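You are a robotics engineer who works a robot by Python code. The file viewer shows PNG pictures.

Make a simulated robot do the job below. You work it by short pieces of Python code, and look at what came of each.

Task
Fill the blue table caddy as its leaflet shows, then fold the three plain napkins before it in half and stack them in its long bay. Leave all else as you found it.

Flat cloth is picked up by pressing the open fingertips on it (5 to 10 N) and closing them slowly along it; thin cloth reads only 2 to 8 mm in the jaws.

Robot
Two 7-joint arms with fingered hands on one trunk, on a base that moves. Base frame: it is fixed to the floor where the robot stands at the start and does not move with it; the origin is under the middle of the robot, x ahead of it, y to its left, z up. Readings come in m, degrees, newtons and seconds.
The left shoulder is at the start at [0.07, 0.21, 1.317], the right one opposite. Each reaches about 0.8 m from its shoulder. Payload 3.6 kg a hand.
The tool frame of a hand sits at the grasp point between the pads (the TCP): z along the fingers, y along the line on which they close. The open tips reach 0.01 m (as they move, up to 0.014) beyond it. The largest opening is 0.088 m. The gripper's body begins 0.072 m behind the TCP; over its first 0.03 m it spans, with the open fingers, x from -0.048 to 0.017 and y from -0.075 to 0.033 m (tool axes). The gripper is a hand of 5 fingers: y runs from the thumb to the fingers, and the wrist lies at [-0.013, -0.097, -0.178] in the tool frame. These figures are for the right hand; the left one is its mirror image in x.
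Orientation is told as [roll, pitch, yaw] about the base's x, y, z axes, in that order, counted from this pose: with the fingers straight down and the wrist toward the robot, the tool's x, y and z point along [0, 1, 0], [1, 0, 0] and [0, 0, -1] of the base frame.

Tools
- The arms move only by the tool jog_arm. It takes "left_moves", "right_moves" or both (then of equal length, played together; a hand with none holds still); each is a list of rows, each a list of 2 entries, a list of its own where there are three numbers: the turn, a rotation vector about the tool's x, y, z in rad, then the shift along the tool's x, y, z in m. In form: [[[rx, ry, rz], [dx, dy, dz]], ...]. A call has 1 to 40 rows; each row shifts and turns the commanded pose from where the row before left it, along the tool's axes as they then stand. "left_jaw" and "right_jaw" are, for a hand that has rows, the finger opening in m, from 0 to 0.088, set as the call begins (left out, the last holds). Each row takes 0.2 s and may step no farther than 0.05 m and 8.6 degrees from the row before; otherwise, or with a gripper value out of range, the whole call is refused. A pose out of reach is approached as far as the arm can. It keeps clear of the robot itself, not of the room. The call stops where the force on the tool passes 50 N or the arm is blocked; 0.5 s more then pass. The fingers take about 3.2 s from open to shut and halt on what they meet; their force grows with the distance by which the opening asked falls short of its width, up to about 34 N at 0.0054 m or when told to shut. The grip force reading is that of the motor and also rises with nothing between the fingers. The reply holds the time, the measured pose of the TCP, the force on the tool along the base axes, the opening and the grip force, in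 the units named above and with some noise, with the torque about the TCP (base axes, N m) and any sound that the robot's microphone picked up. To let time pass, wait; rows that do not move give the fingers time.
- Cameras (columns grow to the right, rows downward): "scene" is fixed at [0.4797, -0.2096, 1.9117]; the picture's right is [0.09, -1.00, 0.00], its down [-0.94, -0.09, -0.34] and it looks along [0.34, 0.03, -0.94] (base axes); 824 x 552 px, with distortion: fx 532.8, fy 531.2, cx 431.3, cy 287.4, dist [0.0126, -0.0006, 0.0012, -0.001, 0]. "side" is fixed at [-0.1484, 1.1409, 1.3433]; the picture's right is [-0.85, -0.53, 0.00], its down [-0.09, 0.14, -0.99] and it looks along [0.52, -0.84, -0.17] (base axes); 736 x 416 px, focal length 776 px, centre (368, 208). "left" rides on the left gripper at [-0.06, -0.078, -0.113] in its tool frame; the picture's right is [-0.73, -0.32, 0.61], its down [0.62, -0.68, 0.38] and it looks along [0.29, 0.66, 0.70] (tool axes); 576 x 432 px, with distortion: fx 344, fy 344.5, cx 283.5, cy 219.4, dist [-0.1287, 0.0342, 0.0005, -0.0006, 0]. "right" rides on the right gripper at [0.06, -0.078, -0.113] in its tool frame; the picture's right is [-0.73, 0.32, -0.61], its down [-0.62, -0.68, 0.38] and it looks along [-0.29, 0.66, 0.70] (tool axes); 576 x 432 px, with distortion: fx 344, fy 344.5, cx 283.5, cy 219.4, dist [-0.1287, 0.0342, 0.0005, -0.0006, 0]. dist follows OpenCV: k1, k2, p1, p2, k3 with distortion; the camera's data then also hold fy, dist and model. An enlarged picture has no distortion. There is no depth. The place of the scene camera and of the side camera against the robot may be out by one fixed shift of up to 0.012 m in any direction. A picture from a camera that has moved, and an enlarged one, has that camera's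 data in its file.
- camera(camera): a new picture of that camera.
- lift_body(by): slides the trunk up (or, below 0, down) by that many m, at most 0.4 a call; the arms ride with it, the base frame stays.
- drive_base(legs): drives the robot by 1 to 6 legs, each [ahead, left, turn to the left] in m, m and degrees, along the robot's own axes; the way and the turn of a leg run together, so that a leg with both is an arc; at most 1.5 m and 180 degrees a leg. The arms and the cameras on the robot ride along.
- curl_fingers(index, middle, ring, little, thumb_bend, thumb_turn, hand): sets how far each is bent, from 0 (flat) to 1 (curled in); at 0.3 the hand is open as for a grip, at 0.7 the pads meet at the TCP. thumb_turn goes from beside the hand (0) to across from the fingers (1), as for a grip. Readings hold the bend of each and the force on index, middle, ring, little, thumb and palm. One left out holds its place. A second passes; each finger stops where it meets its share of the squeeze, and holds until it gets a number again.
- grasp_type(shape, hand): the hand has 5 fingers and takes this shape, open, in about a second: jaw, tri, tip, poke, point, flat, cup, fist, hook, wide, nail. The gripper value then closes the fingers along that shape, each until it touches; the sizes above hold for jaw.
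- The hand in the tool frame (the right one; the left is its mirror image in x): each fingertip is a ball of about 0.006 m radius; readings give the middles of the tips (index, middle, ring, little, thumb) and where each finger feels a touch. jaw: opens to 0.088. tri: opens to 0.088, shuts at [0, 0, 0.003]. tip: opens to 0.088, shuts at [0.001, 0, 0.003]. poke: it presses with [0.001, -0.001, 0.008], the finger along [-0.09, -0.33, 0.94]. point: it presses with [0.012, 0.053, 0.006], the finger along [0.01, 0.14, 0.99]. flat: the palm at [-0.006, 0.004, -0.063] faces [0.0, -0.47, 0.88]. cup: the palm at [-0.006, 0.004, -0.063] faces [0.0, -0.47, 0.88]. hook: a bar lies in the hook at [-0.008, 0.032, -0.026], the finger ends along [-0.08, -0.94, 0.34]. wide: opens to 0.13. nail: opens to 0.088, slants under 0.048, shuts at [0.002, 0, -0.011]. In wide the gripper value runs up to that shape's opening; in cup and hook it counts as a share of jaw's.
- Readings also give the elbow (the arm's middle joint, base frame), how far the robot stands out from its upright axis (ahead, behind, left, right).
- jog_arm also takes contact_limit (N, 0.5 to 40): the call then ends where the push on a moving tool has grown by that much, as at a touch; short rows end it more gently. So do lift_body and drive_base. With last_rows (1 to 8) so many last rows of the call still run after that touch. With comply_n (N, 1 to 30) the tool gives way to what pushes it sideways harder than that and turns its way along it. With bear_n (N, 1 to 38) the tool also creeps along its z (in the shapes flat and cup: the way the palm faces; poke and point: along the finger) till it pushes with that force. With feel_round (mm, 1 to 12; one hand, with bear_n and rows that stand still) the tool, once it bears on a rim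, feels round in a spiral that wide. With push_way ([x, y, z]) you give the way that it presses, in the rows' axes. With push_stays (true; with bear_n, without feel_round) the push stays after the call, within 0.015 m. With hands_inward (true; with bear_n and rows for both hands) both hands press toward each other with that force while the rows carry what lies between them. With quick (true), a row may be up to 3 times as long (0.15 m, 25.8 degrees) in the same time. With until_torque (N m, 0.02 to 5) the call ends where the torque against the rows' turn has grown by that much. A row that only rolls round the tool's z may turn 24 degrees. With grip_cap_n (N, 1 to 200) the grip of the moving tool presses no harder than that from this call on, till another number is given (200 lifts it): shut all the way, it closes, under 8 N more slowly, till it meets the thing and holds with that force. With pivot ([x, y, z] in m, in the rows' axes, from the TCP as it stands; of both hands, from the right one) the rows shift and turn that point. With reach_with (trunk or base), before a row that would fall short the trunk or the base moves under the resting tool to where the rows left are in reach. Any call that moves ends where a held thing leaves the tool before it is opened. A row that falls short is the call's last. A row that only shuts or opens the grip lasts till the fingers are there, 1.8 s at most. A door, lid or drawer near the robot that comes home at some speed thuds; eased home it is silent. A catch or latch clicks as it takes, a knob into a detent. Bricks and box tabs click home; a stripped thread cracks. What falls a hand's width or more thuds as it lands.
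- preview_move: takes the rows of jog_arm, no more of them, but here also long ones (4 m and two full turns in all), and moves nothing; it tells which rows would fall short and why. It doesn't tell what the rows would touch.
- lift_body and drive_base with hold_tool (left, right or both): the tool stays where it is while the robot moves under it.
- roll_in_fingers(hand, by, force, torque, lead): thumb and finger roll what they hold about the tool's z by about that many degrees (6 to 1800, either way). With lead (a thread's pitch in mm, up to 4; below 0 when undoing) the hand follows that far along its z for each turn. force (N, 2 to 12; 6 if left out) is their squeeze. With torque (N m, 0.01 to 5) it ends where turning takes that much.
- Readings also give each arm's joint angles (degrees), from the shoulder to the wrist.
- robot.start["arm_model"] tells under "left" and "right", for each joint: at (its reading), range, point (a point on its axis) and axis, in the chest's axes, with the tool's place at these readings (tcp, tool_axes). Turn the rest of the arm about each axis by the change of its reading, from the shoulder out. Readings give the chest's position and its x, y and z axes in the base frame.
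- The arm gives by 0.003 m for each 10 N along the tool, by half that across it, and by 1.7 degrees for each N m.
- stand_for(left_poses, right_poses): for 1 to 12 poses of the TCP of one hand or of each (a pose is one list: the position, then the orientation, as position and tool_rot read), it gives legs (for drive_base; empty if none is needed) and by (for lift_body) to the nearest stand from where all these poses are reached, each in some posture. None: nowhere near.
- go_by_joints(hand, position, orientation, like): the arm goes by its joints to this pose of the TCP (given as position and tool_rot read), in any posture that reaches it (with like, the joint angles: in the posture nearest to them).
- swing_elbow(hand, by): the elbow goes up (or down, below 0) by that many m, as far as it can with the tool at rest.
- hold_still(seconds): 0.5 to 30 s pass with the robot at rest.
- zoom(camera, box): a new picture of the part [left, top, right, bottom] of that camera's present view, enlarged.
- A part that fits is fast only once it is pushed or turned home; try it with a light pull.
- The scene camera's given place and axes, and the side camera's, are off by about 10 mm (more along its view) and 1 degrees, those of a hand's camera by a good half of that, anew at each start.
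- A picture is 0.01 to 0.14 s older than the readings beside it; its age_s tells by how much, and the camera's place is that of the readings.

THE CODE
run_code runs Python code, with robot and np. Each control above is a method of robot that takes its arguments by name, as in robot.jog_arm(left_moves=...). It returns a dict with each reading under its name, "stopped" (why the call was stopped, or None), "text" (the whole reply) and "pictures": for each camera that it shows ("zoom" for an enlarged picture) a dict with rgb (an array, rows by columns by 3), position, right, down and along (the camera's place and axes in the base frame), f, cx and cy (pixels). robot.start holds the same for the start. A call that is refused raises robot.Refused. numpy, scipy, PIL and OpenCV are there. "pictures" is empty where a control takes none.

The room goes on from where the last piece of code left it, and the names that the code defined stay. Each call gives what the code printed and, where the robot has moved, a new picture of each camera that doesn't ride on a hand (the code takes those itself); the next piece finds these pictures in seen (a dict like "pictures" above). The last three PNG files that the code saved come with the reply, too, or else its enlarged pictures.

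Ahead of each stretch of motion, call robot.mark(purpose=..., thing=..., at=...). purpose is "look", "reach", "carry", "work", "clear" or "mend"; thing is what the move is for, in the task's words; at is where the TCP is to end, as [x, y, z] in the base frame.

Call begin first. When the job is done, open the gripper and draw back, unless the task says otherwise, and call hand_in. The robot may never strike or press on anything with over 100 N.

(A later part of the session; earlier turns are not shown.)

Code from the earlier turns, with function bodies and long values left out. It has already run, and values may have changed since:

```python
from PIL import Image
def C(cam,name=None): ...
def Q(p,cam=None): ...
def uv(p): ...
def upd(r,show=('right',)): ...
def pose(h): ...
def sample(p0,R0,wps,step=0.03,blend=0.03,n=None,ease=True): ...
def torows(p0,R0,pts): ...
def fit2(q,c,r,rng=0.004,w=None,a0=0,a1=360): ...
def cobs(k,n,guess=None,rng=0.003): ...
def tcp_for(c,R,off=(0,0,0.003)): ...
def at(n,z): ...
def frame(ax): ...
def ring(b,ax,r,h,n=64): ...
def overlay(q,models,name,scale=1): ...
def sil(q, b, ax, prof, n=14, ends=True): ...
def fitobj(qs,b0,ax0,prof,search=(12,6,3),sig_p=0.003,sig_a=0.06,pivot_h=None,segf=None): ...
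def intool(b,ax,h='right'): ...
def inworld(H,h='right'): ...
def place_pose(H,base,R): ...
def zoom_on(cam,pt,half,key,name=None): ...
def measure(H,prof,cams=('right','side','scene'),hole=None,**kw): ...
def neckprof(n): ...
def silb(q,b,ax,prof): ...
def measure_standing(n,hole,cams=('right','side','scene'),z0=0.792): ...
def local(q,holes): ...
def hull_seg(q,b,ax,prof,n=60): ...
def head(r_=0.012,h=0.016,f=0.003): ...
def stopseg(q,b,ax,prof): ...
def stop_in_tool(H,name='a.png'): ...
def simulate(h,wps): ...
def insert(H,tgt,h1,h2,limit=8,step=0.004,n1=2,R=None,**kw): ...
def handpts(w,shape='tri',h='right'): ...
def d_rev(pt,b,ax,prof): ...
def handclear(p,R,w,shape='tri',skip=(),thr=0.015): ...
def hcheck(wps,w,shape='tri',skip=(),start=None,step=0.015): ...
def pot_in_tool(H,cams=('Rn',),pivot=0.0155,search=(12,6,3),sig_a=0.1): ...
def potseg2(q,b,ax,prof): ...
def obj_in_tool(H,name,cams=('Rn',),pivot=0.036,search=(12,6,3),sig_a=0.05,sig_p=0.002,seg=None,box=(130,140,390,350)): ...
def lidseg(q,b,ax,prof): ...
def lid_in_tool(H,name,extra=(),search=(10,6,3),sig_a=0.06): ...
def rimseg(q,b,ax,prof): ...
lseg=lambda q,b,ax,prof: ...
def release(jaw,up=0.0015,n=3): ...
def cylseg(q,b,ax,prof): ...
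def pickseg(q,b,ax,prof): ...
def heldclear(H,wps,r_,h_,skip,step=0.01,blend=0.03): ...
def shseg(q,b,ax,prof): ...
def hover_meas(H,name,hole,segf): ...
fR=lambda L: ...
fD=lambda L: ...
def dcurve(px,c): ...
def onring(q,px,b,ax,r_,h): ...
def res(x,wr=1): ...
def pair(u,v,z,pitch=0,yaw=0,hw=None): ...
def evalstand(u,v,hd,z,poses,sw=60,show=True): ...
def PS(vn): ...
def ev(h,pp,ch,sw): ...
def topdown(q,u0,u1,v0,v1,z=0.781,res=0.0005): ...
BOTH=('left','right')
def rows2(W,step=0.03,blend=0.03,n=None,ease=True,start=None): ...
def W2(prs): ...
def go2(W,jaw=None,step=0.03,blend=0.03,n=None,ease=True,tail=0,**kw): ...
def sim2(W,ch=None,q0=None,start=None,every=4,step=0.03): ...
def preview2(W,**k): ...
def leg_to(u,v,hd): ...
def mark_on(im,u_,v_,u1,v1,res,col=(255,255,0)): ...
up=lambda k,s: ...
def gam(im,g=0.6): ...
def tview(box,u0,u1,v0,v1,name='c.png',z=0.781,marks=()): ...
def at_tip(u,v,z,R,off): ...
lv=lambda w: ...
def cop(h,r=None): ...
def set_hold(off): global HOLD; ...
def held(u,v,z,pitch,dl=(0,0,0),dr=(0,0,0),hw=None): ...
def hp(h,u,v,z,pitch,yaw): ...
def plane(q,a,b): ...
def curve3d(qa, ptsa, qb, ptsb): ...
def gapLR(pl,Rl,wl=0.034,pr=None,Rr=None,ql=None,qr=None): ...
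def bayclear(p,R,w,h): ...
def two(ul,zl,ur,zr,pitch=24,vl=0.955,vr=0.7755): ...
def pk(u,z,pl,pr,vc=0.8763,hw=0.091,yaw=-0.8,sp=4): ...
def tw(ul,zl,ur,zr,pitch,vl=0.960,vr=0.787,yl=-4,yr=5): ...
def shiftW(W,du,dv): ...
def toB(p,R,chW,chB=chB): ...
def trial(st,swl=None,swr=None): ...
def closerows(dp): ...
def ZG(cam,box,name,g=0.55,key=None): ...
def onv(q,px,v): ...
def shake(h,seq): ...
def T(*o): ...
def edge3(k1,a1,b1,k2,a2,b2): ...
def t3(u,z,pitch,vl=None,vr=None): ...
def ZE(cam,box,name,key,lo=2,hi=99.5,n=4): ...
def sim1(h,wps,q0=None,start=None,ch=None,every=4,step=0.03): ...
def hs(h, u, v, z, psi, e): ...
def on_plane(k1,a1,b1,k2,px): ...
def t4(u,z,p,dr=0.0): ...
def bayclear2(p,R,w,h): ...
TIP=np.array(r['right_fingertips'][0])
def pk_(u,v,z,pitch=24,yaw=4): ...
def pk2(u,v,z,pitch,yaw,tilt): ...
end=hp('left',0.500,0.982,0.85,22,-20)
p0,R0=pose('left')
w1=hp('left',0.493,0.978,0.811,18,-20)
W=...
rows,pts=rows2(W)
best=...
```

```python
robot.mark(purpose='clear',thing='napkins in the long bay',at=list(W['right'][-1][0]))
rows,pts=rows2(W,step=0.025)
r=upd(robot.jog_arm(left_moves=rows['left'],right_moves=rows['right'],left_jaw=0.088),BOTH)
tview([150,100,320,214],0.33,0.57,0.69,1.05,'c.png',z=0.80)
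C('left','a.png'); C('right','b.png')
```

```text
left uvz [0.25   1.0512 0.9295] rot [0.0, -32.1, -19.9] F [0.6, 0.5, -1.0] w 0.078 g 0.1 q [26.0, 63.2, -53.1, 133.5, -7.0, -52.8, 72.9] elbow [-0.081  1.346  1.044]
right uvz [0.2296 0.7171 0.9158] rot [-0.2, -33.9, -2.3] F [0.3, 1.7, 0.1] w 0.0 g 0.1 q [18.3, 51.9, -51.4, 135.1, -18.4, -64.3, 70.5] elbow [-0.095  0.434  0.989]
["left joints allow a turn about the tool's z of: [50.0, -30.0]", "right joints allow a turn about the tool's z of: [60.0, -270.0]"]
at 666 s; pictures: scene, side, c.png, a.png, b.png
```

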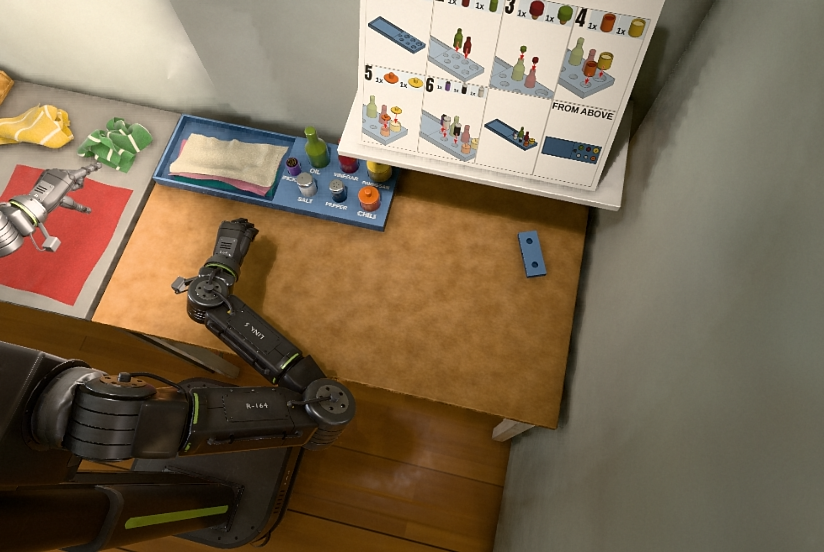

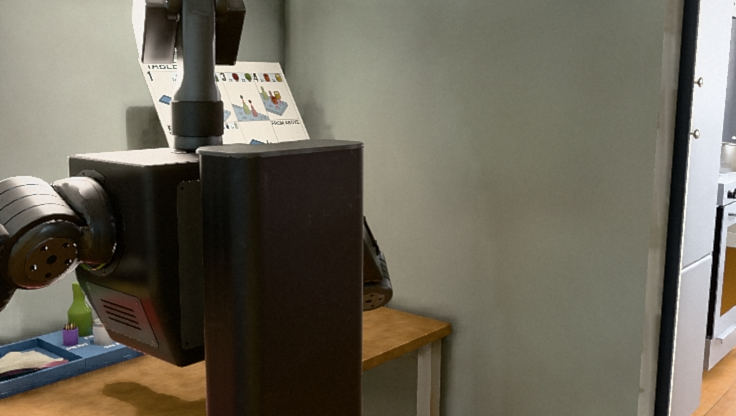

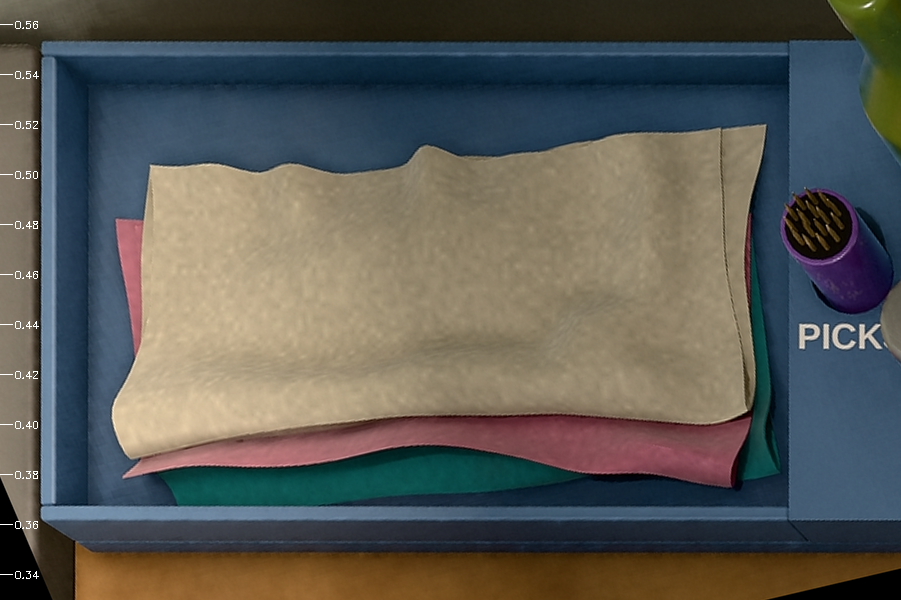

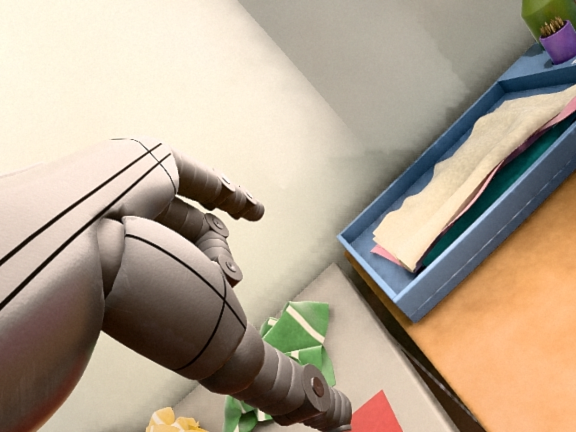

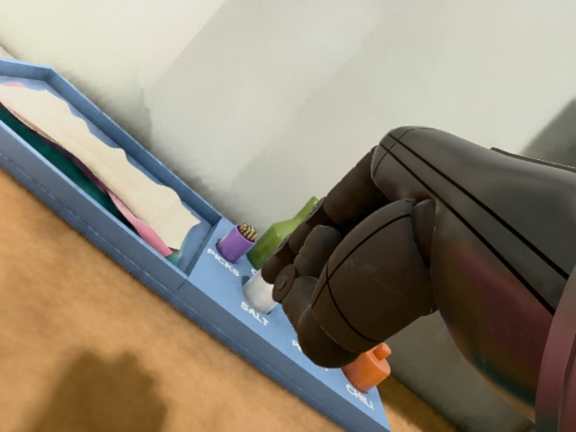

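```python
ZG('right',[0,60,230,290],'a.png',0.75,'R1')
ZG('left',[350,70,576,300],'b.png',0.75,'L1')
ZG('side',[0,325,110,400],'c.png',0.6,'D1')
```

```text
at 668 s; pictures: a.png, b.png, c.png
```

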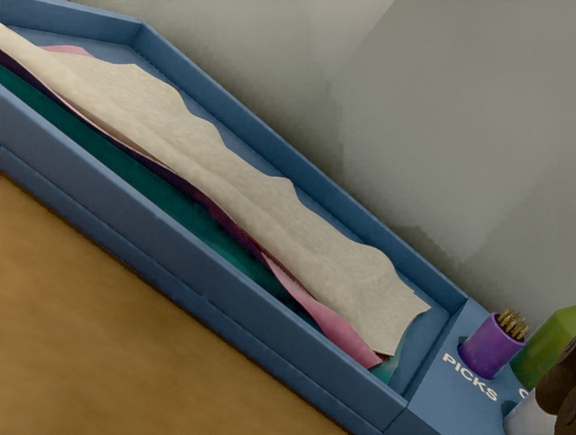

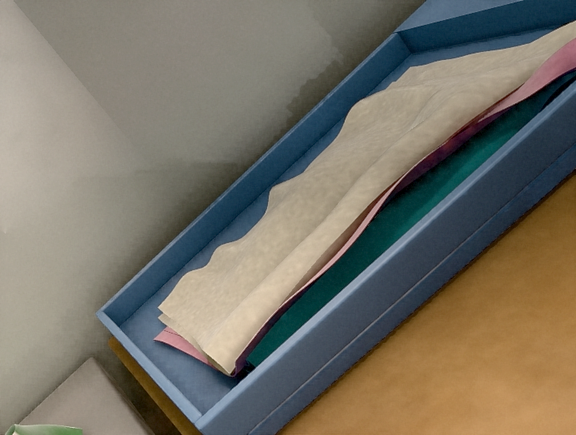

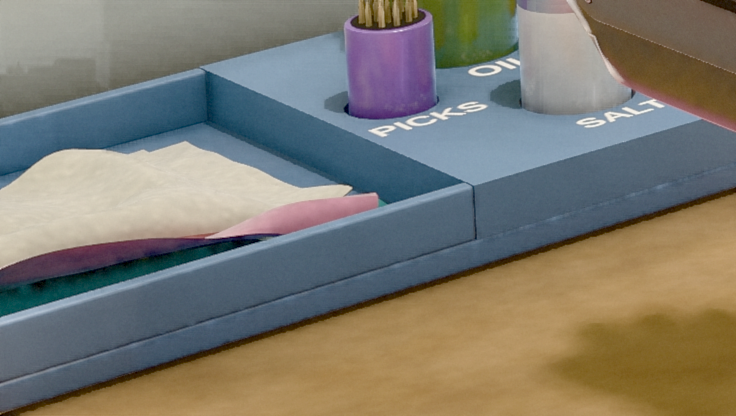

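```python
ZG('scene',[160,120,295,210],'a.png',0.7,'S1')
ZG('right',[0,70,130,200],'b.png',0.6,'R2')
ZG('left',[420,90,576,246],'c.png',0.6,'L2')
```

```text
at 671 s; pictures: a.png, b.png, c.png
```

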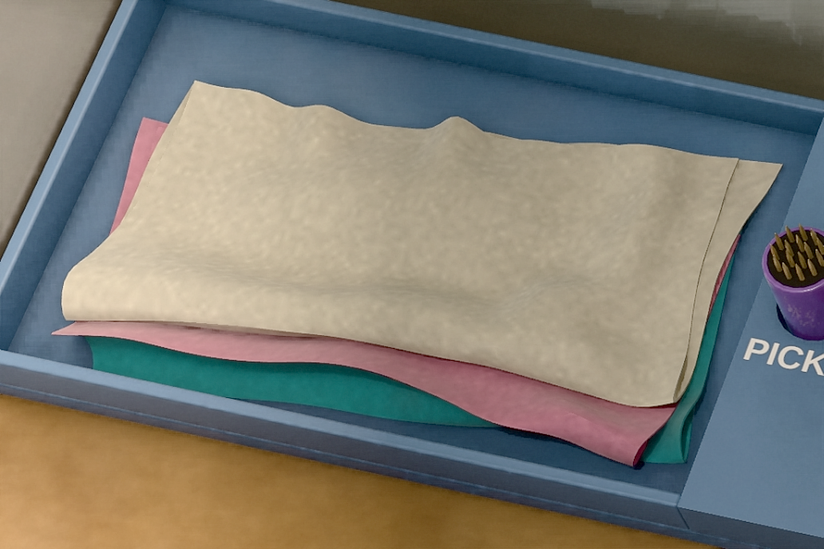

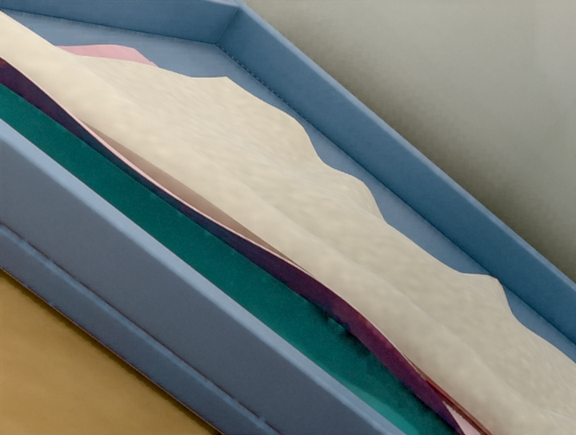

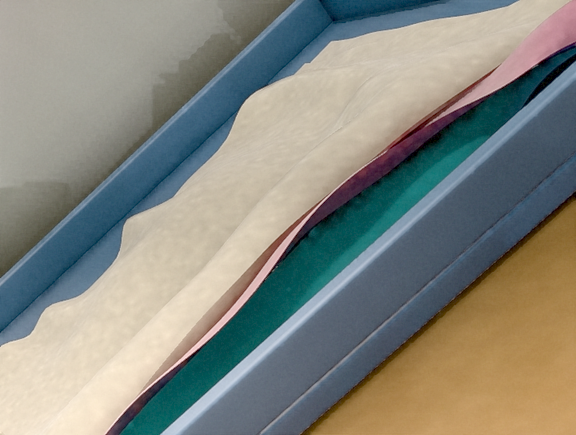

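```python
T(('S1',456,117),('R2',497,278)); T(('S1',456,117),('L2',128,218))
T(('S1',195,81),('R2',225,77))
print('pink near edge')
curve3d(Q('S1'),[(130,340),(180,350),(230,358),(290,362),(340,364),(400,382)],Q('R2'),[(0,58),(80,122),(150,180),(250,243),(320,280),(370,325),(430,380)])
print('white far edge')
curve3d(Q('S1'),[(250,92),(320,105),(390,126),(520,140),(600,145),(650,145),(700,153)],Q('R1'),[(130,64),(180,90),(195,115),(215,125),(225,147),(262,173),(288,178),(303,202),(350,237),(385,250),(400,280),(420,298)])
```

```text
[0.5083 0.8764 0.8053] [0.0004 0.0004]
[0.5079 0.8763 0.806 ] [0.0001 0.0001]
[0.5046 0.9904 0.7985] [0.0003 0.0003]
pink near edge
(130, 340) [0.3759 0.959  0.816 ] 0.0 [10. 66.]
(180, 350) [0.3763 0.9385 0.8157] 0.0 [ 85. 126.]
(230, 358) [0.3778 0.9187 0.8147] 0.0001 [158. 185.]
(290, 362) [0.3804 0.894  0.8169] 0.0001 [252. 244.]
(340, 364) [0.3826 0.8732 0.8198] 0.0001 [329. 288.]
(400, 382) [0.3807 0.8483 0.819 ] 0.0001 [401. 353.]
white far edge
(250, 92) [0.5006 0.9622 0.8055] 0.0 [174.  87.]
(320, 105) [0.5037 0.9351 0.8012] 0.0 [209. 122.]
(390, 126) [0.5038 0.9071 0.7958] 0.0001 [240. 158.]
(520, 140) [0.5075 0.8513 0.7993] 0.0001 [314. 210.]
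(600, 145) [0.5114 0.8178 0.8012] 0.0001 [356. 239.]
(650, 145) [0.5125 0.795  0.8071] 0.0 [387. 255.]
(700, 153) [0.5197 0.7792 0.7967] 0.0001 [398. 277.]
at 671 s; pictures: none, as the robot has not moved
```

```python
ZG('left',[365,205,455,290],'a.png',0.6,'L3')
ZG('right',[120,195,210,285],'b.png',0.6,'R3')
ZG('scene',[163,150,203,185],'c.png',0.6,'S3')
```

```text
at 673 s; pictures: a.png, b.png, c.png
```

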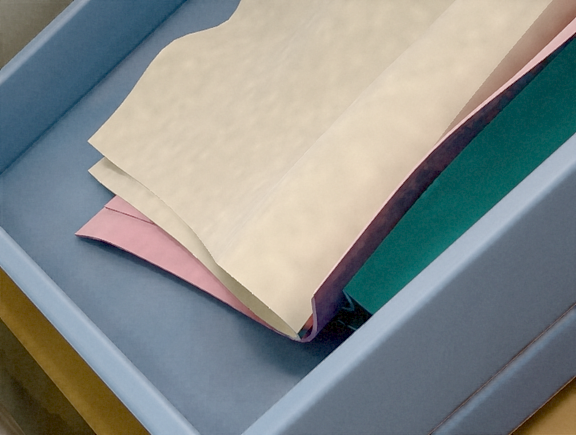

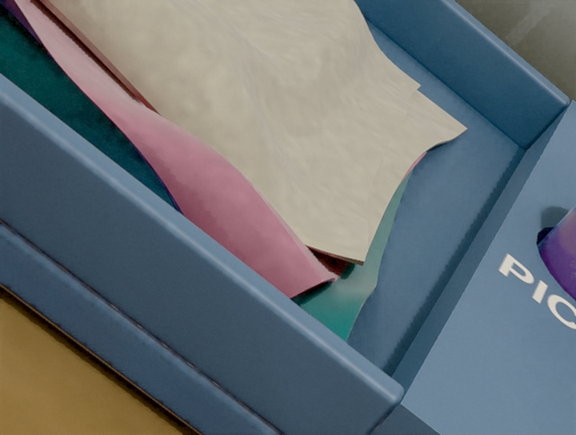

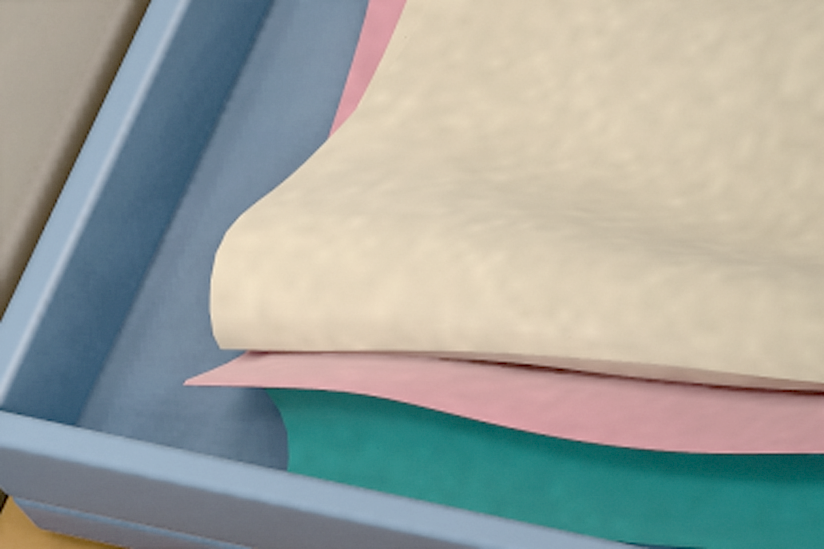

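```python
print('pink lip left end'); T(('S3',185,384),('L3',313,297))
print('white fold left end'); T(('S3',219,348),('L3',300,337))
print('white top corner L'); T(('S1',195,81),('L3',89,141))
print('pink corner L'); T(('S1',143,118),('L3',76,234))
print('white fold right end'); T(('S1',674,404),('R3',364,262))
print('white top corner R'); T(('S1',739,158),('R3',420,88))
print('white low corner R'); T(('S1',783,164),('R3',467,129))
print('pink right end'); T(('S1',645,440),('R3',336,277)); T(('S1',636,466),('R3',291,297))
print('white left edge'); curve3d(Q('S3'),[(212,320),(212,270),(230,228),(280,188),(340,125)],Q('L3'),[(300,337),(260,300),(222,268),(200,240),(170,207),(130,175),(89,141)])
print('teal left edge'); curve3d(Q('S3'),[(270,395),(285,430),(288,465)],Q('L3'),[(343,290),(357,303),(372,315)])
```

```text
pink lip left end
[0.372  0.9906 0.815 ] [0.0002 0.0002]
white fold left end
[0.3847 0.9957 0.8028] [0.0003 0.0003]
white top corner L
[0.5039 0.99   0.7998] [0.0001 0.0001]
pink corner L
[0.4859 1.0082 0.7934] [0.0001 0.0001]
white fold right end
[0.4025 0.7481 0.8049] [0. 0.]
white top corner R
[0.5221 0.7636 0.7945] [0.0005 0.0005]
white low corner R
[0.5246 0.7463 0.7929] [0.0002 0.0002]
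pink right end
[0.3823 0.7513 0.8096] [0.0004 0.0004]
[0.3736 0.7545 0.8046] [0.0007 0.0007]
white left edge
(212, 320) [0.3872 0.9958 0.8075] 0.0 [275. 314.]
(212, 270) [0.3934 0.9961 0.8123] 0.0 [241. 284.]
(230, 228) [0.4011 0.996  0.8127] 0.0 [222. 268.]
(280, 188) [0.4126 0.9949 0.8071] 0.0 [218. 263.]
(340, 125) [0.4282 0.9933 0.8024] 0.0 [205. 246.]
teal left edge
(270, 395) [0.3788 0.985  0.8027] 0.0 [362. 307.]
(285, 430) [0.3761 0.9837 0.8003] 0.002 [372. 315.]
(288, 465) [0.3719 0.9828 0.801 ] 0.0043 [372. 315.]
at 673 s; pictures: none, as the robot has not moved
```

```python
robot.mark(purpose='clear',thing='hands open at the end',at=list(pose('right')[0]))
r=upd(robot.grasp_type(shape='jaw',hand='right'),BOTH)
s0=robot.start['pictures']['scene']['rgb']; s1=C('scene')['rgb']
Image.fromarray(np.vstack([s0[40:450],s1[40:450]])).save('a.png')
ZG('scene',[270,115,410,235],'b.png',0.7)
ZG('scene',[355,0,665,195],'c.png',0.9)
```

```text
left uvz [0.2501 1.0512 0.9295] rot [0.0, -32.1, -19.9] F [0.6, 0.5, -0.9] w 0.078 g 0.1 q [26.0, 63.2, -53.1, 133.4, -7.0, -52.8, 72.9] elbow [-0.081  1.346  1.044]
right uvz [0.2297 0.7171 0.9157] rot [-0.2, -33.9, -2.3] F [0.4, 1.1, 0.3] w 0.0823 g 0.1 q [18.4, 51.9, -51.4, 135.1, -18.4, -64.3, 70.5] elbow [-0.095  0.434  0.989]
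at 674 s; pictures: scene, side, a.png, b.png, c.png
```

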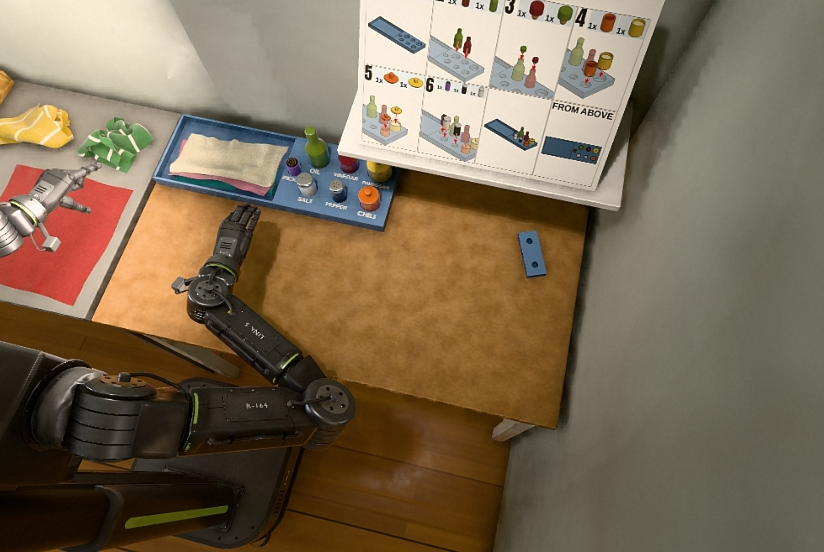

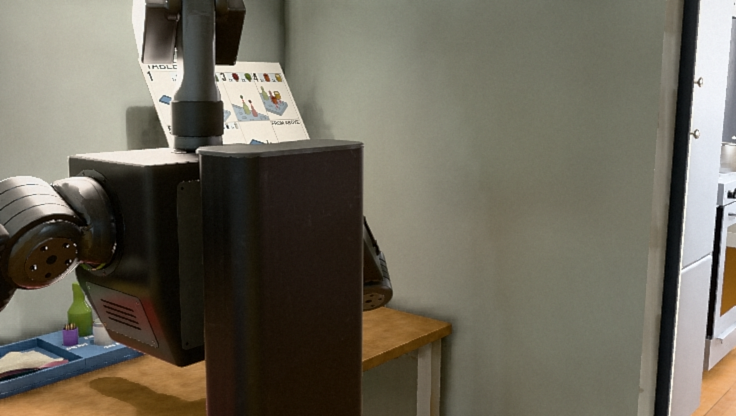

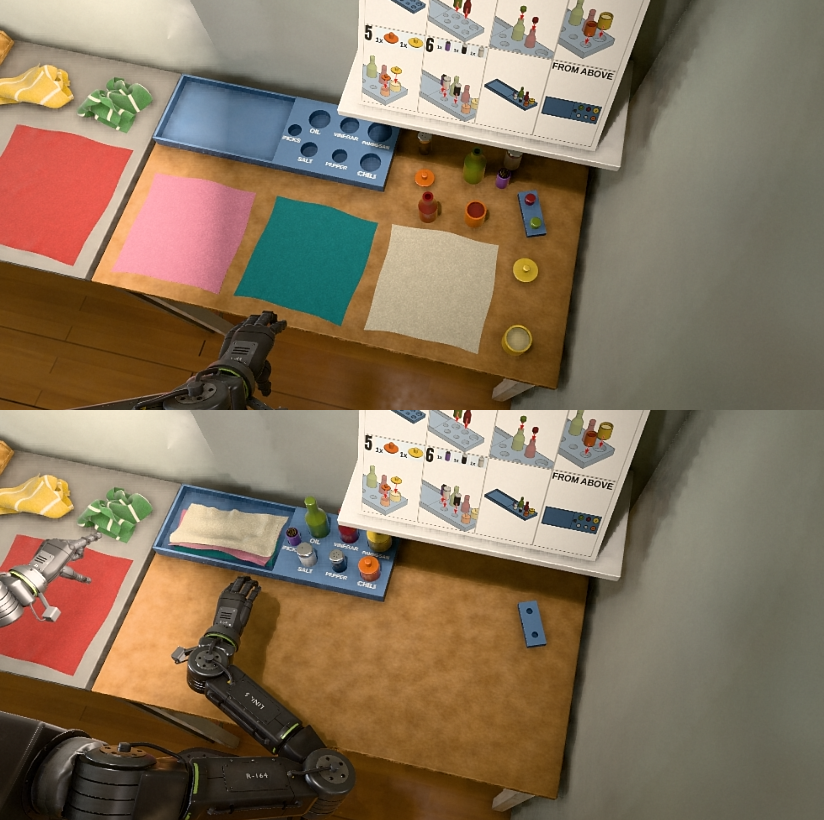

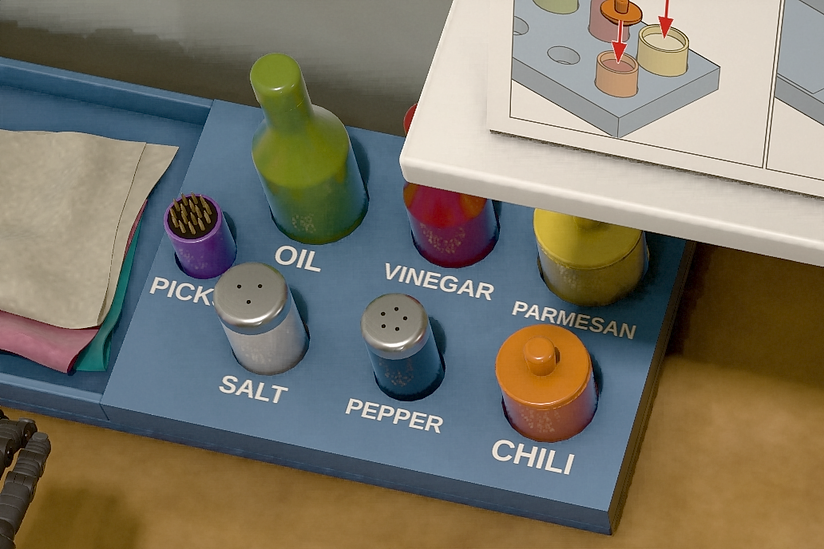

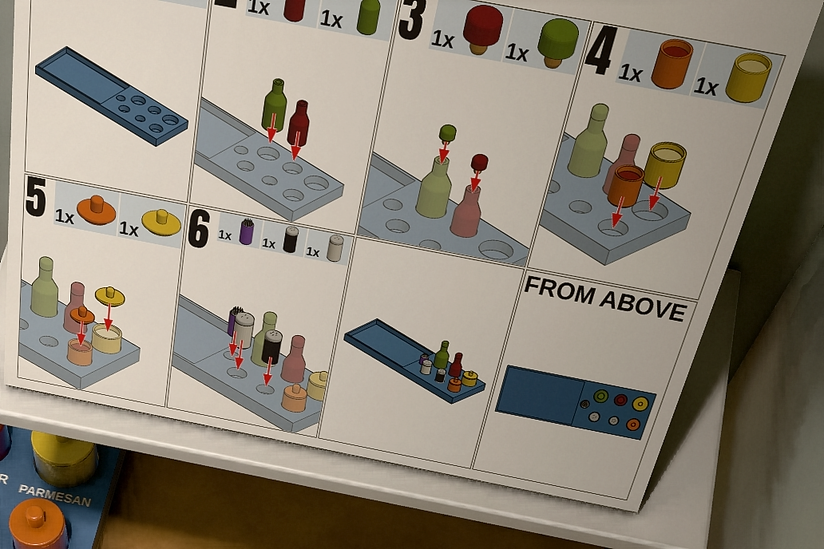

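Request:
hand_in()

```text
Handed in.
```

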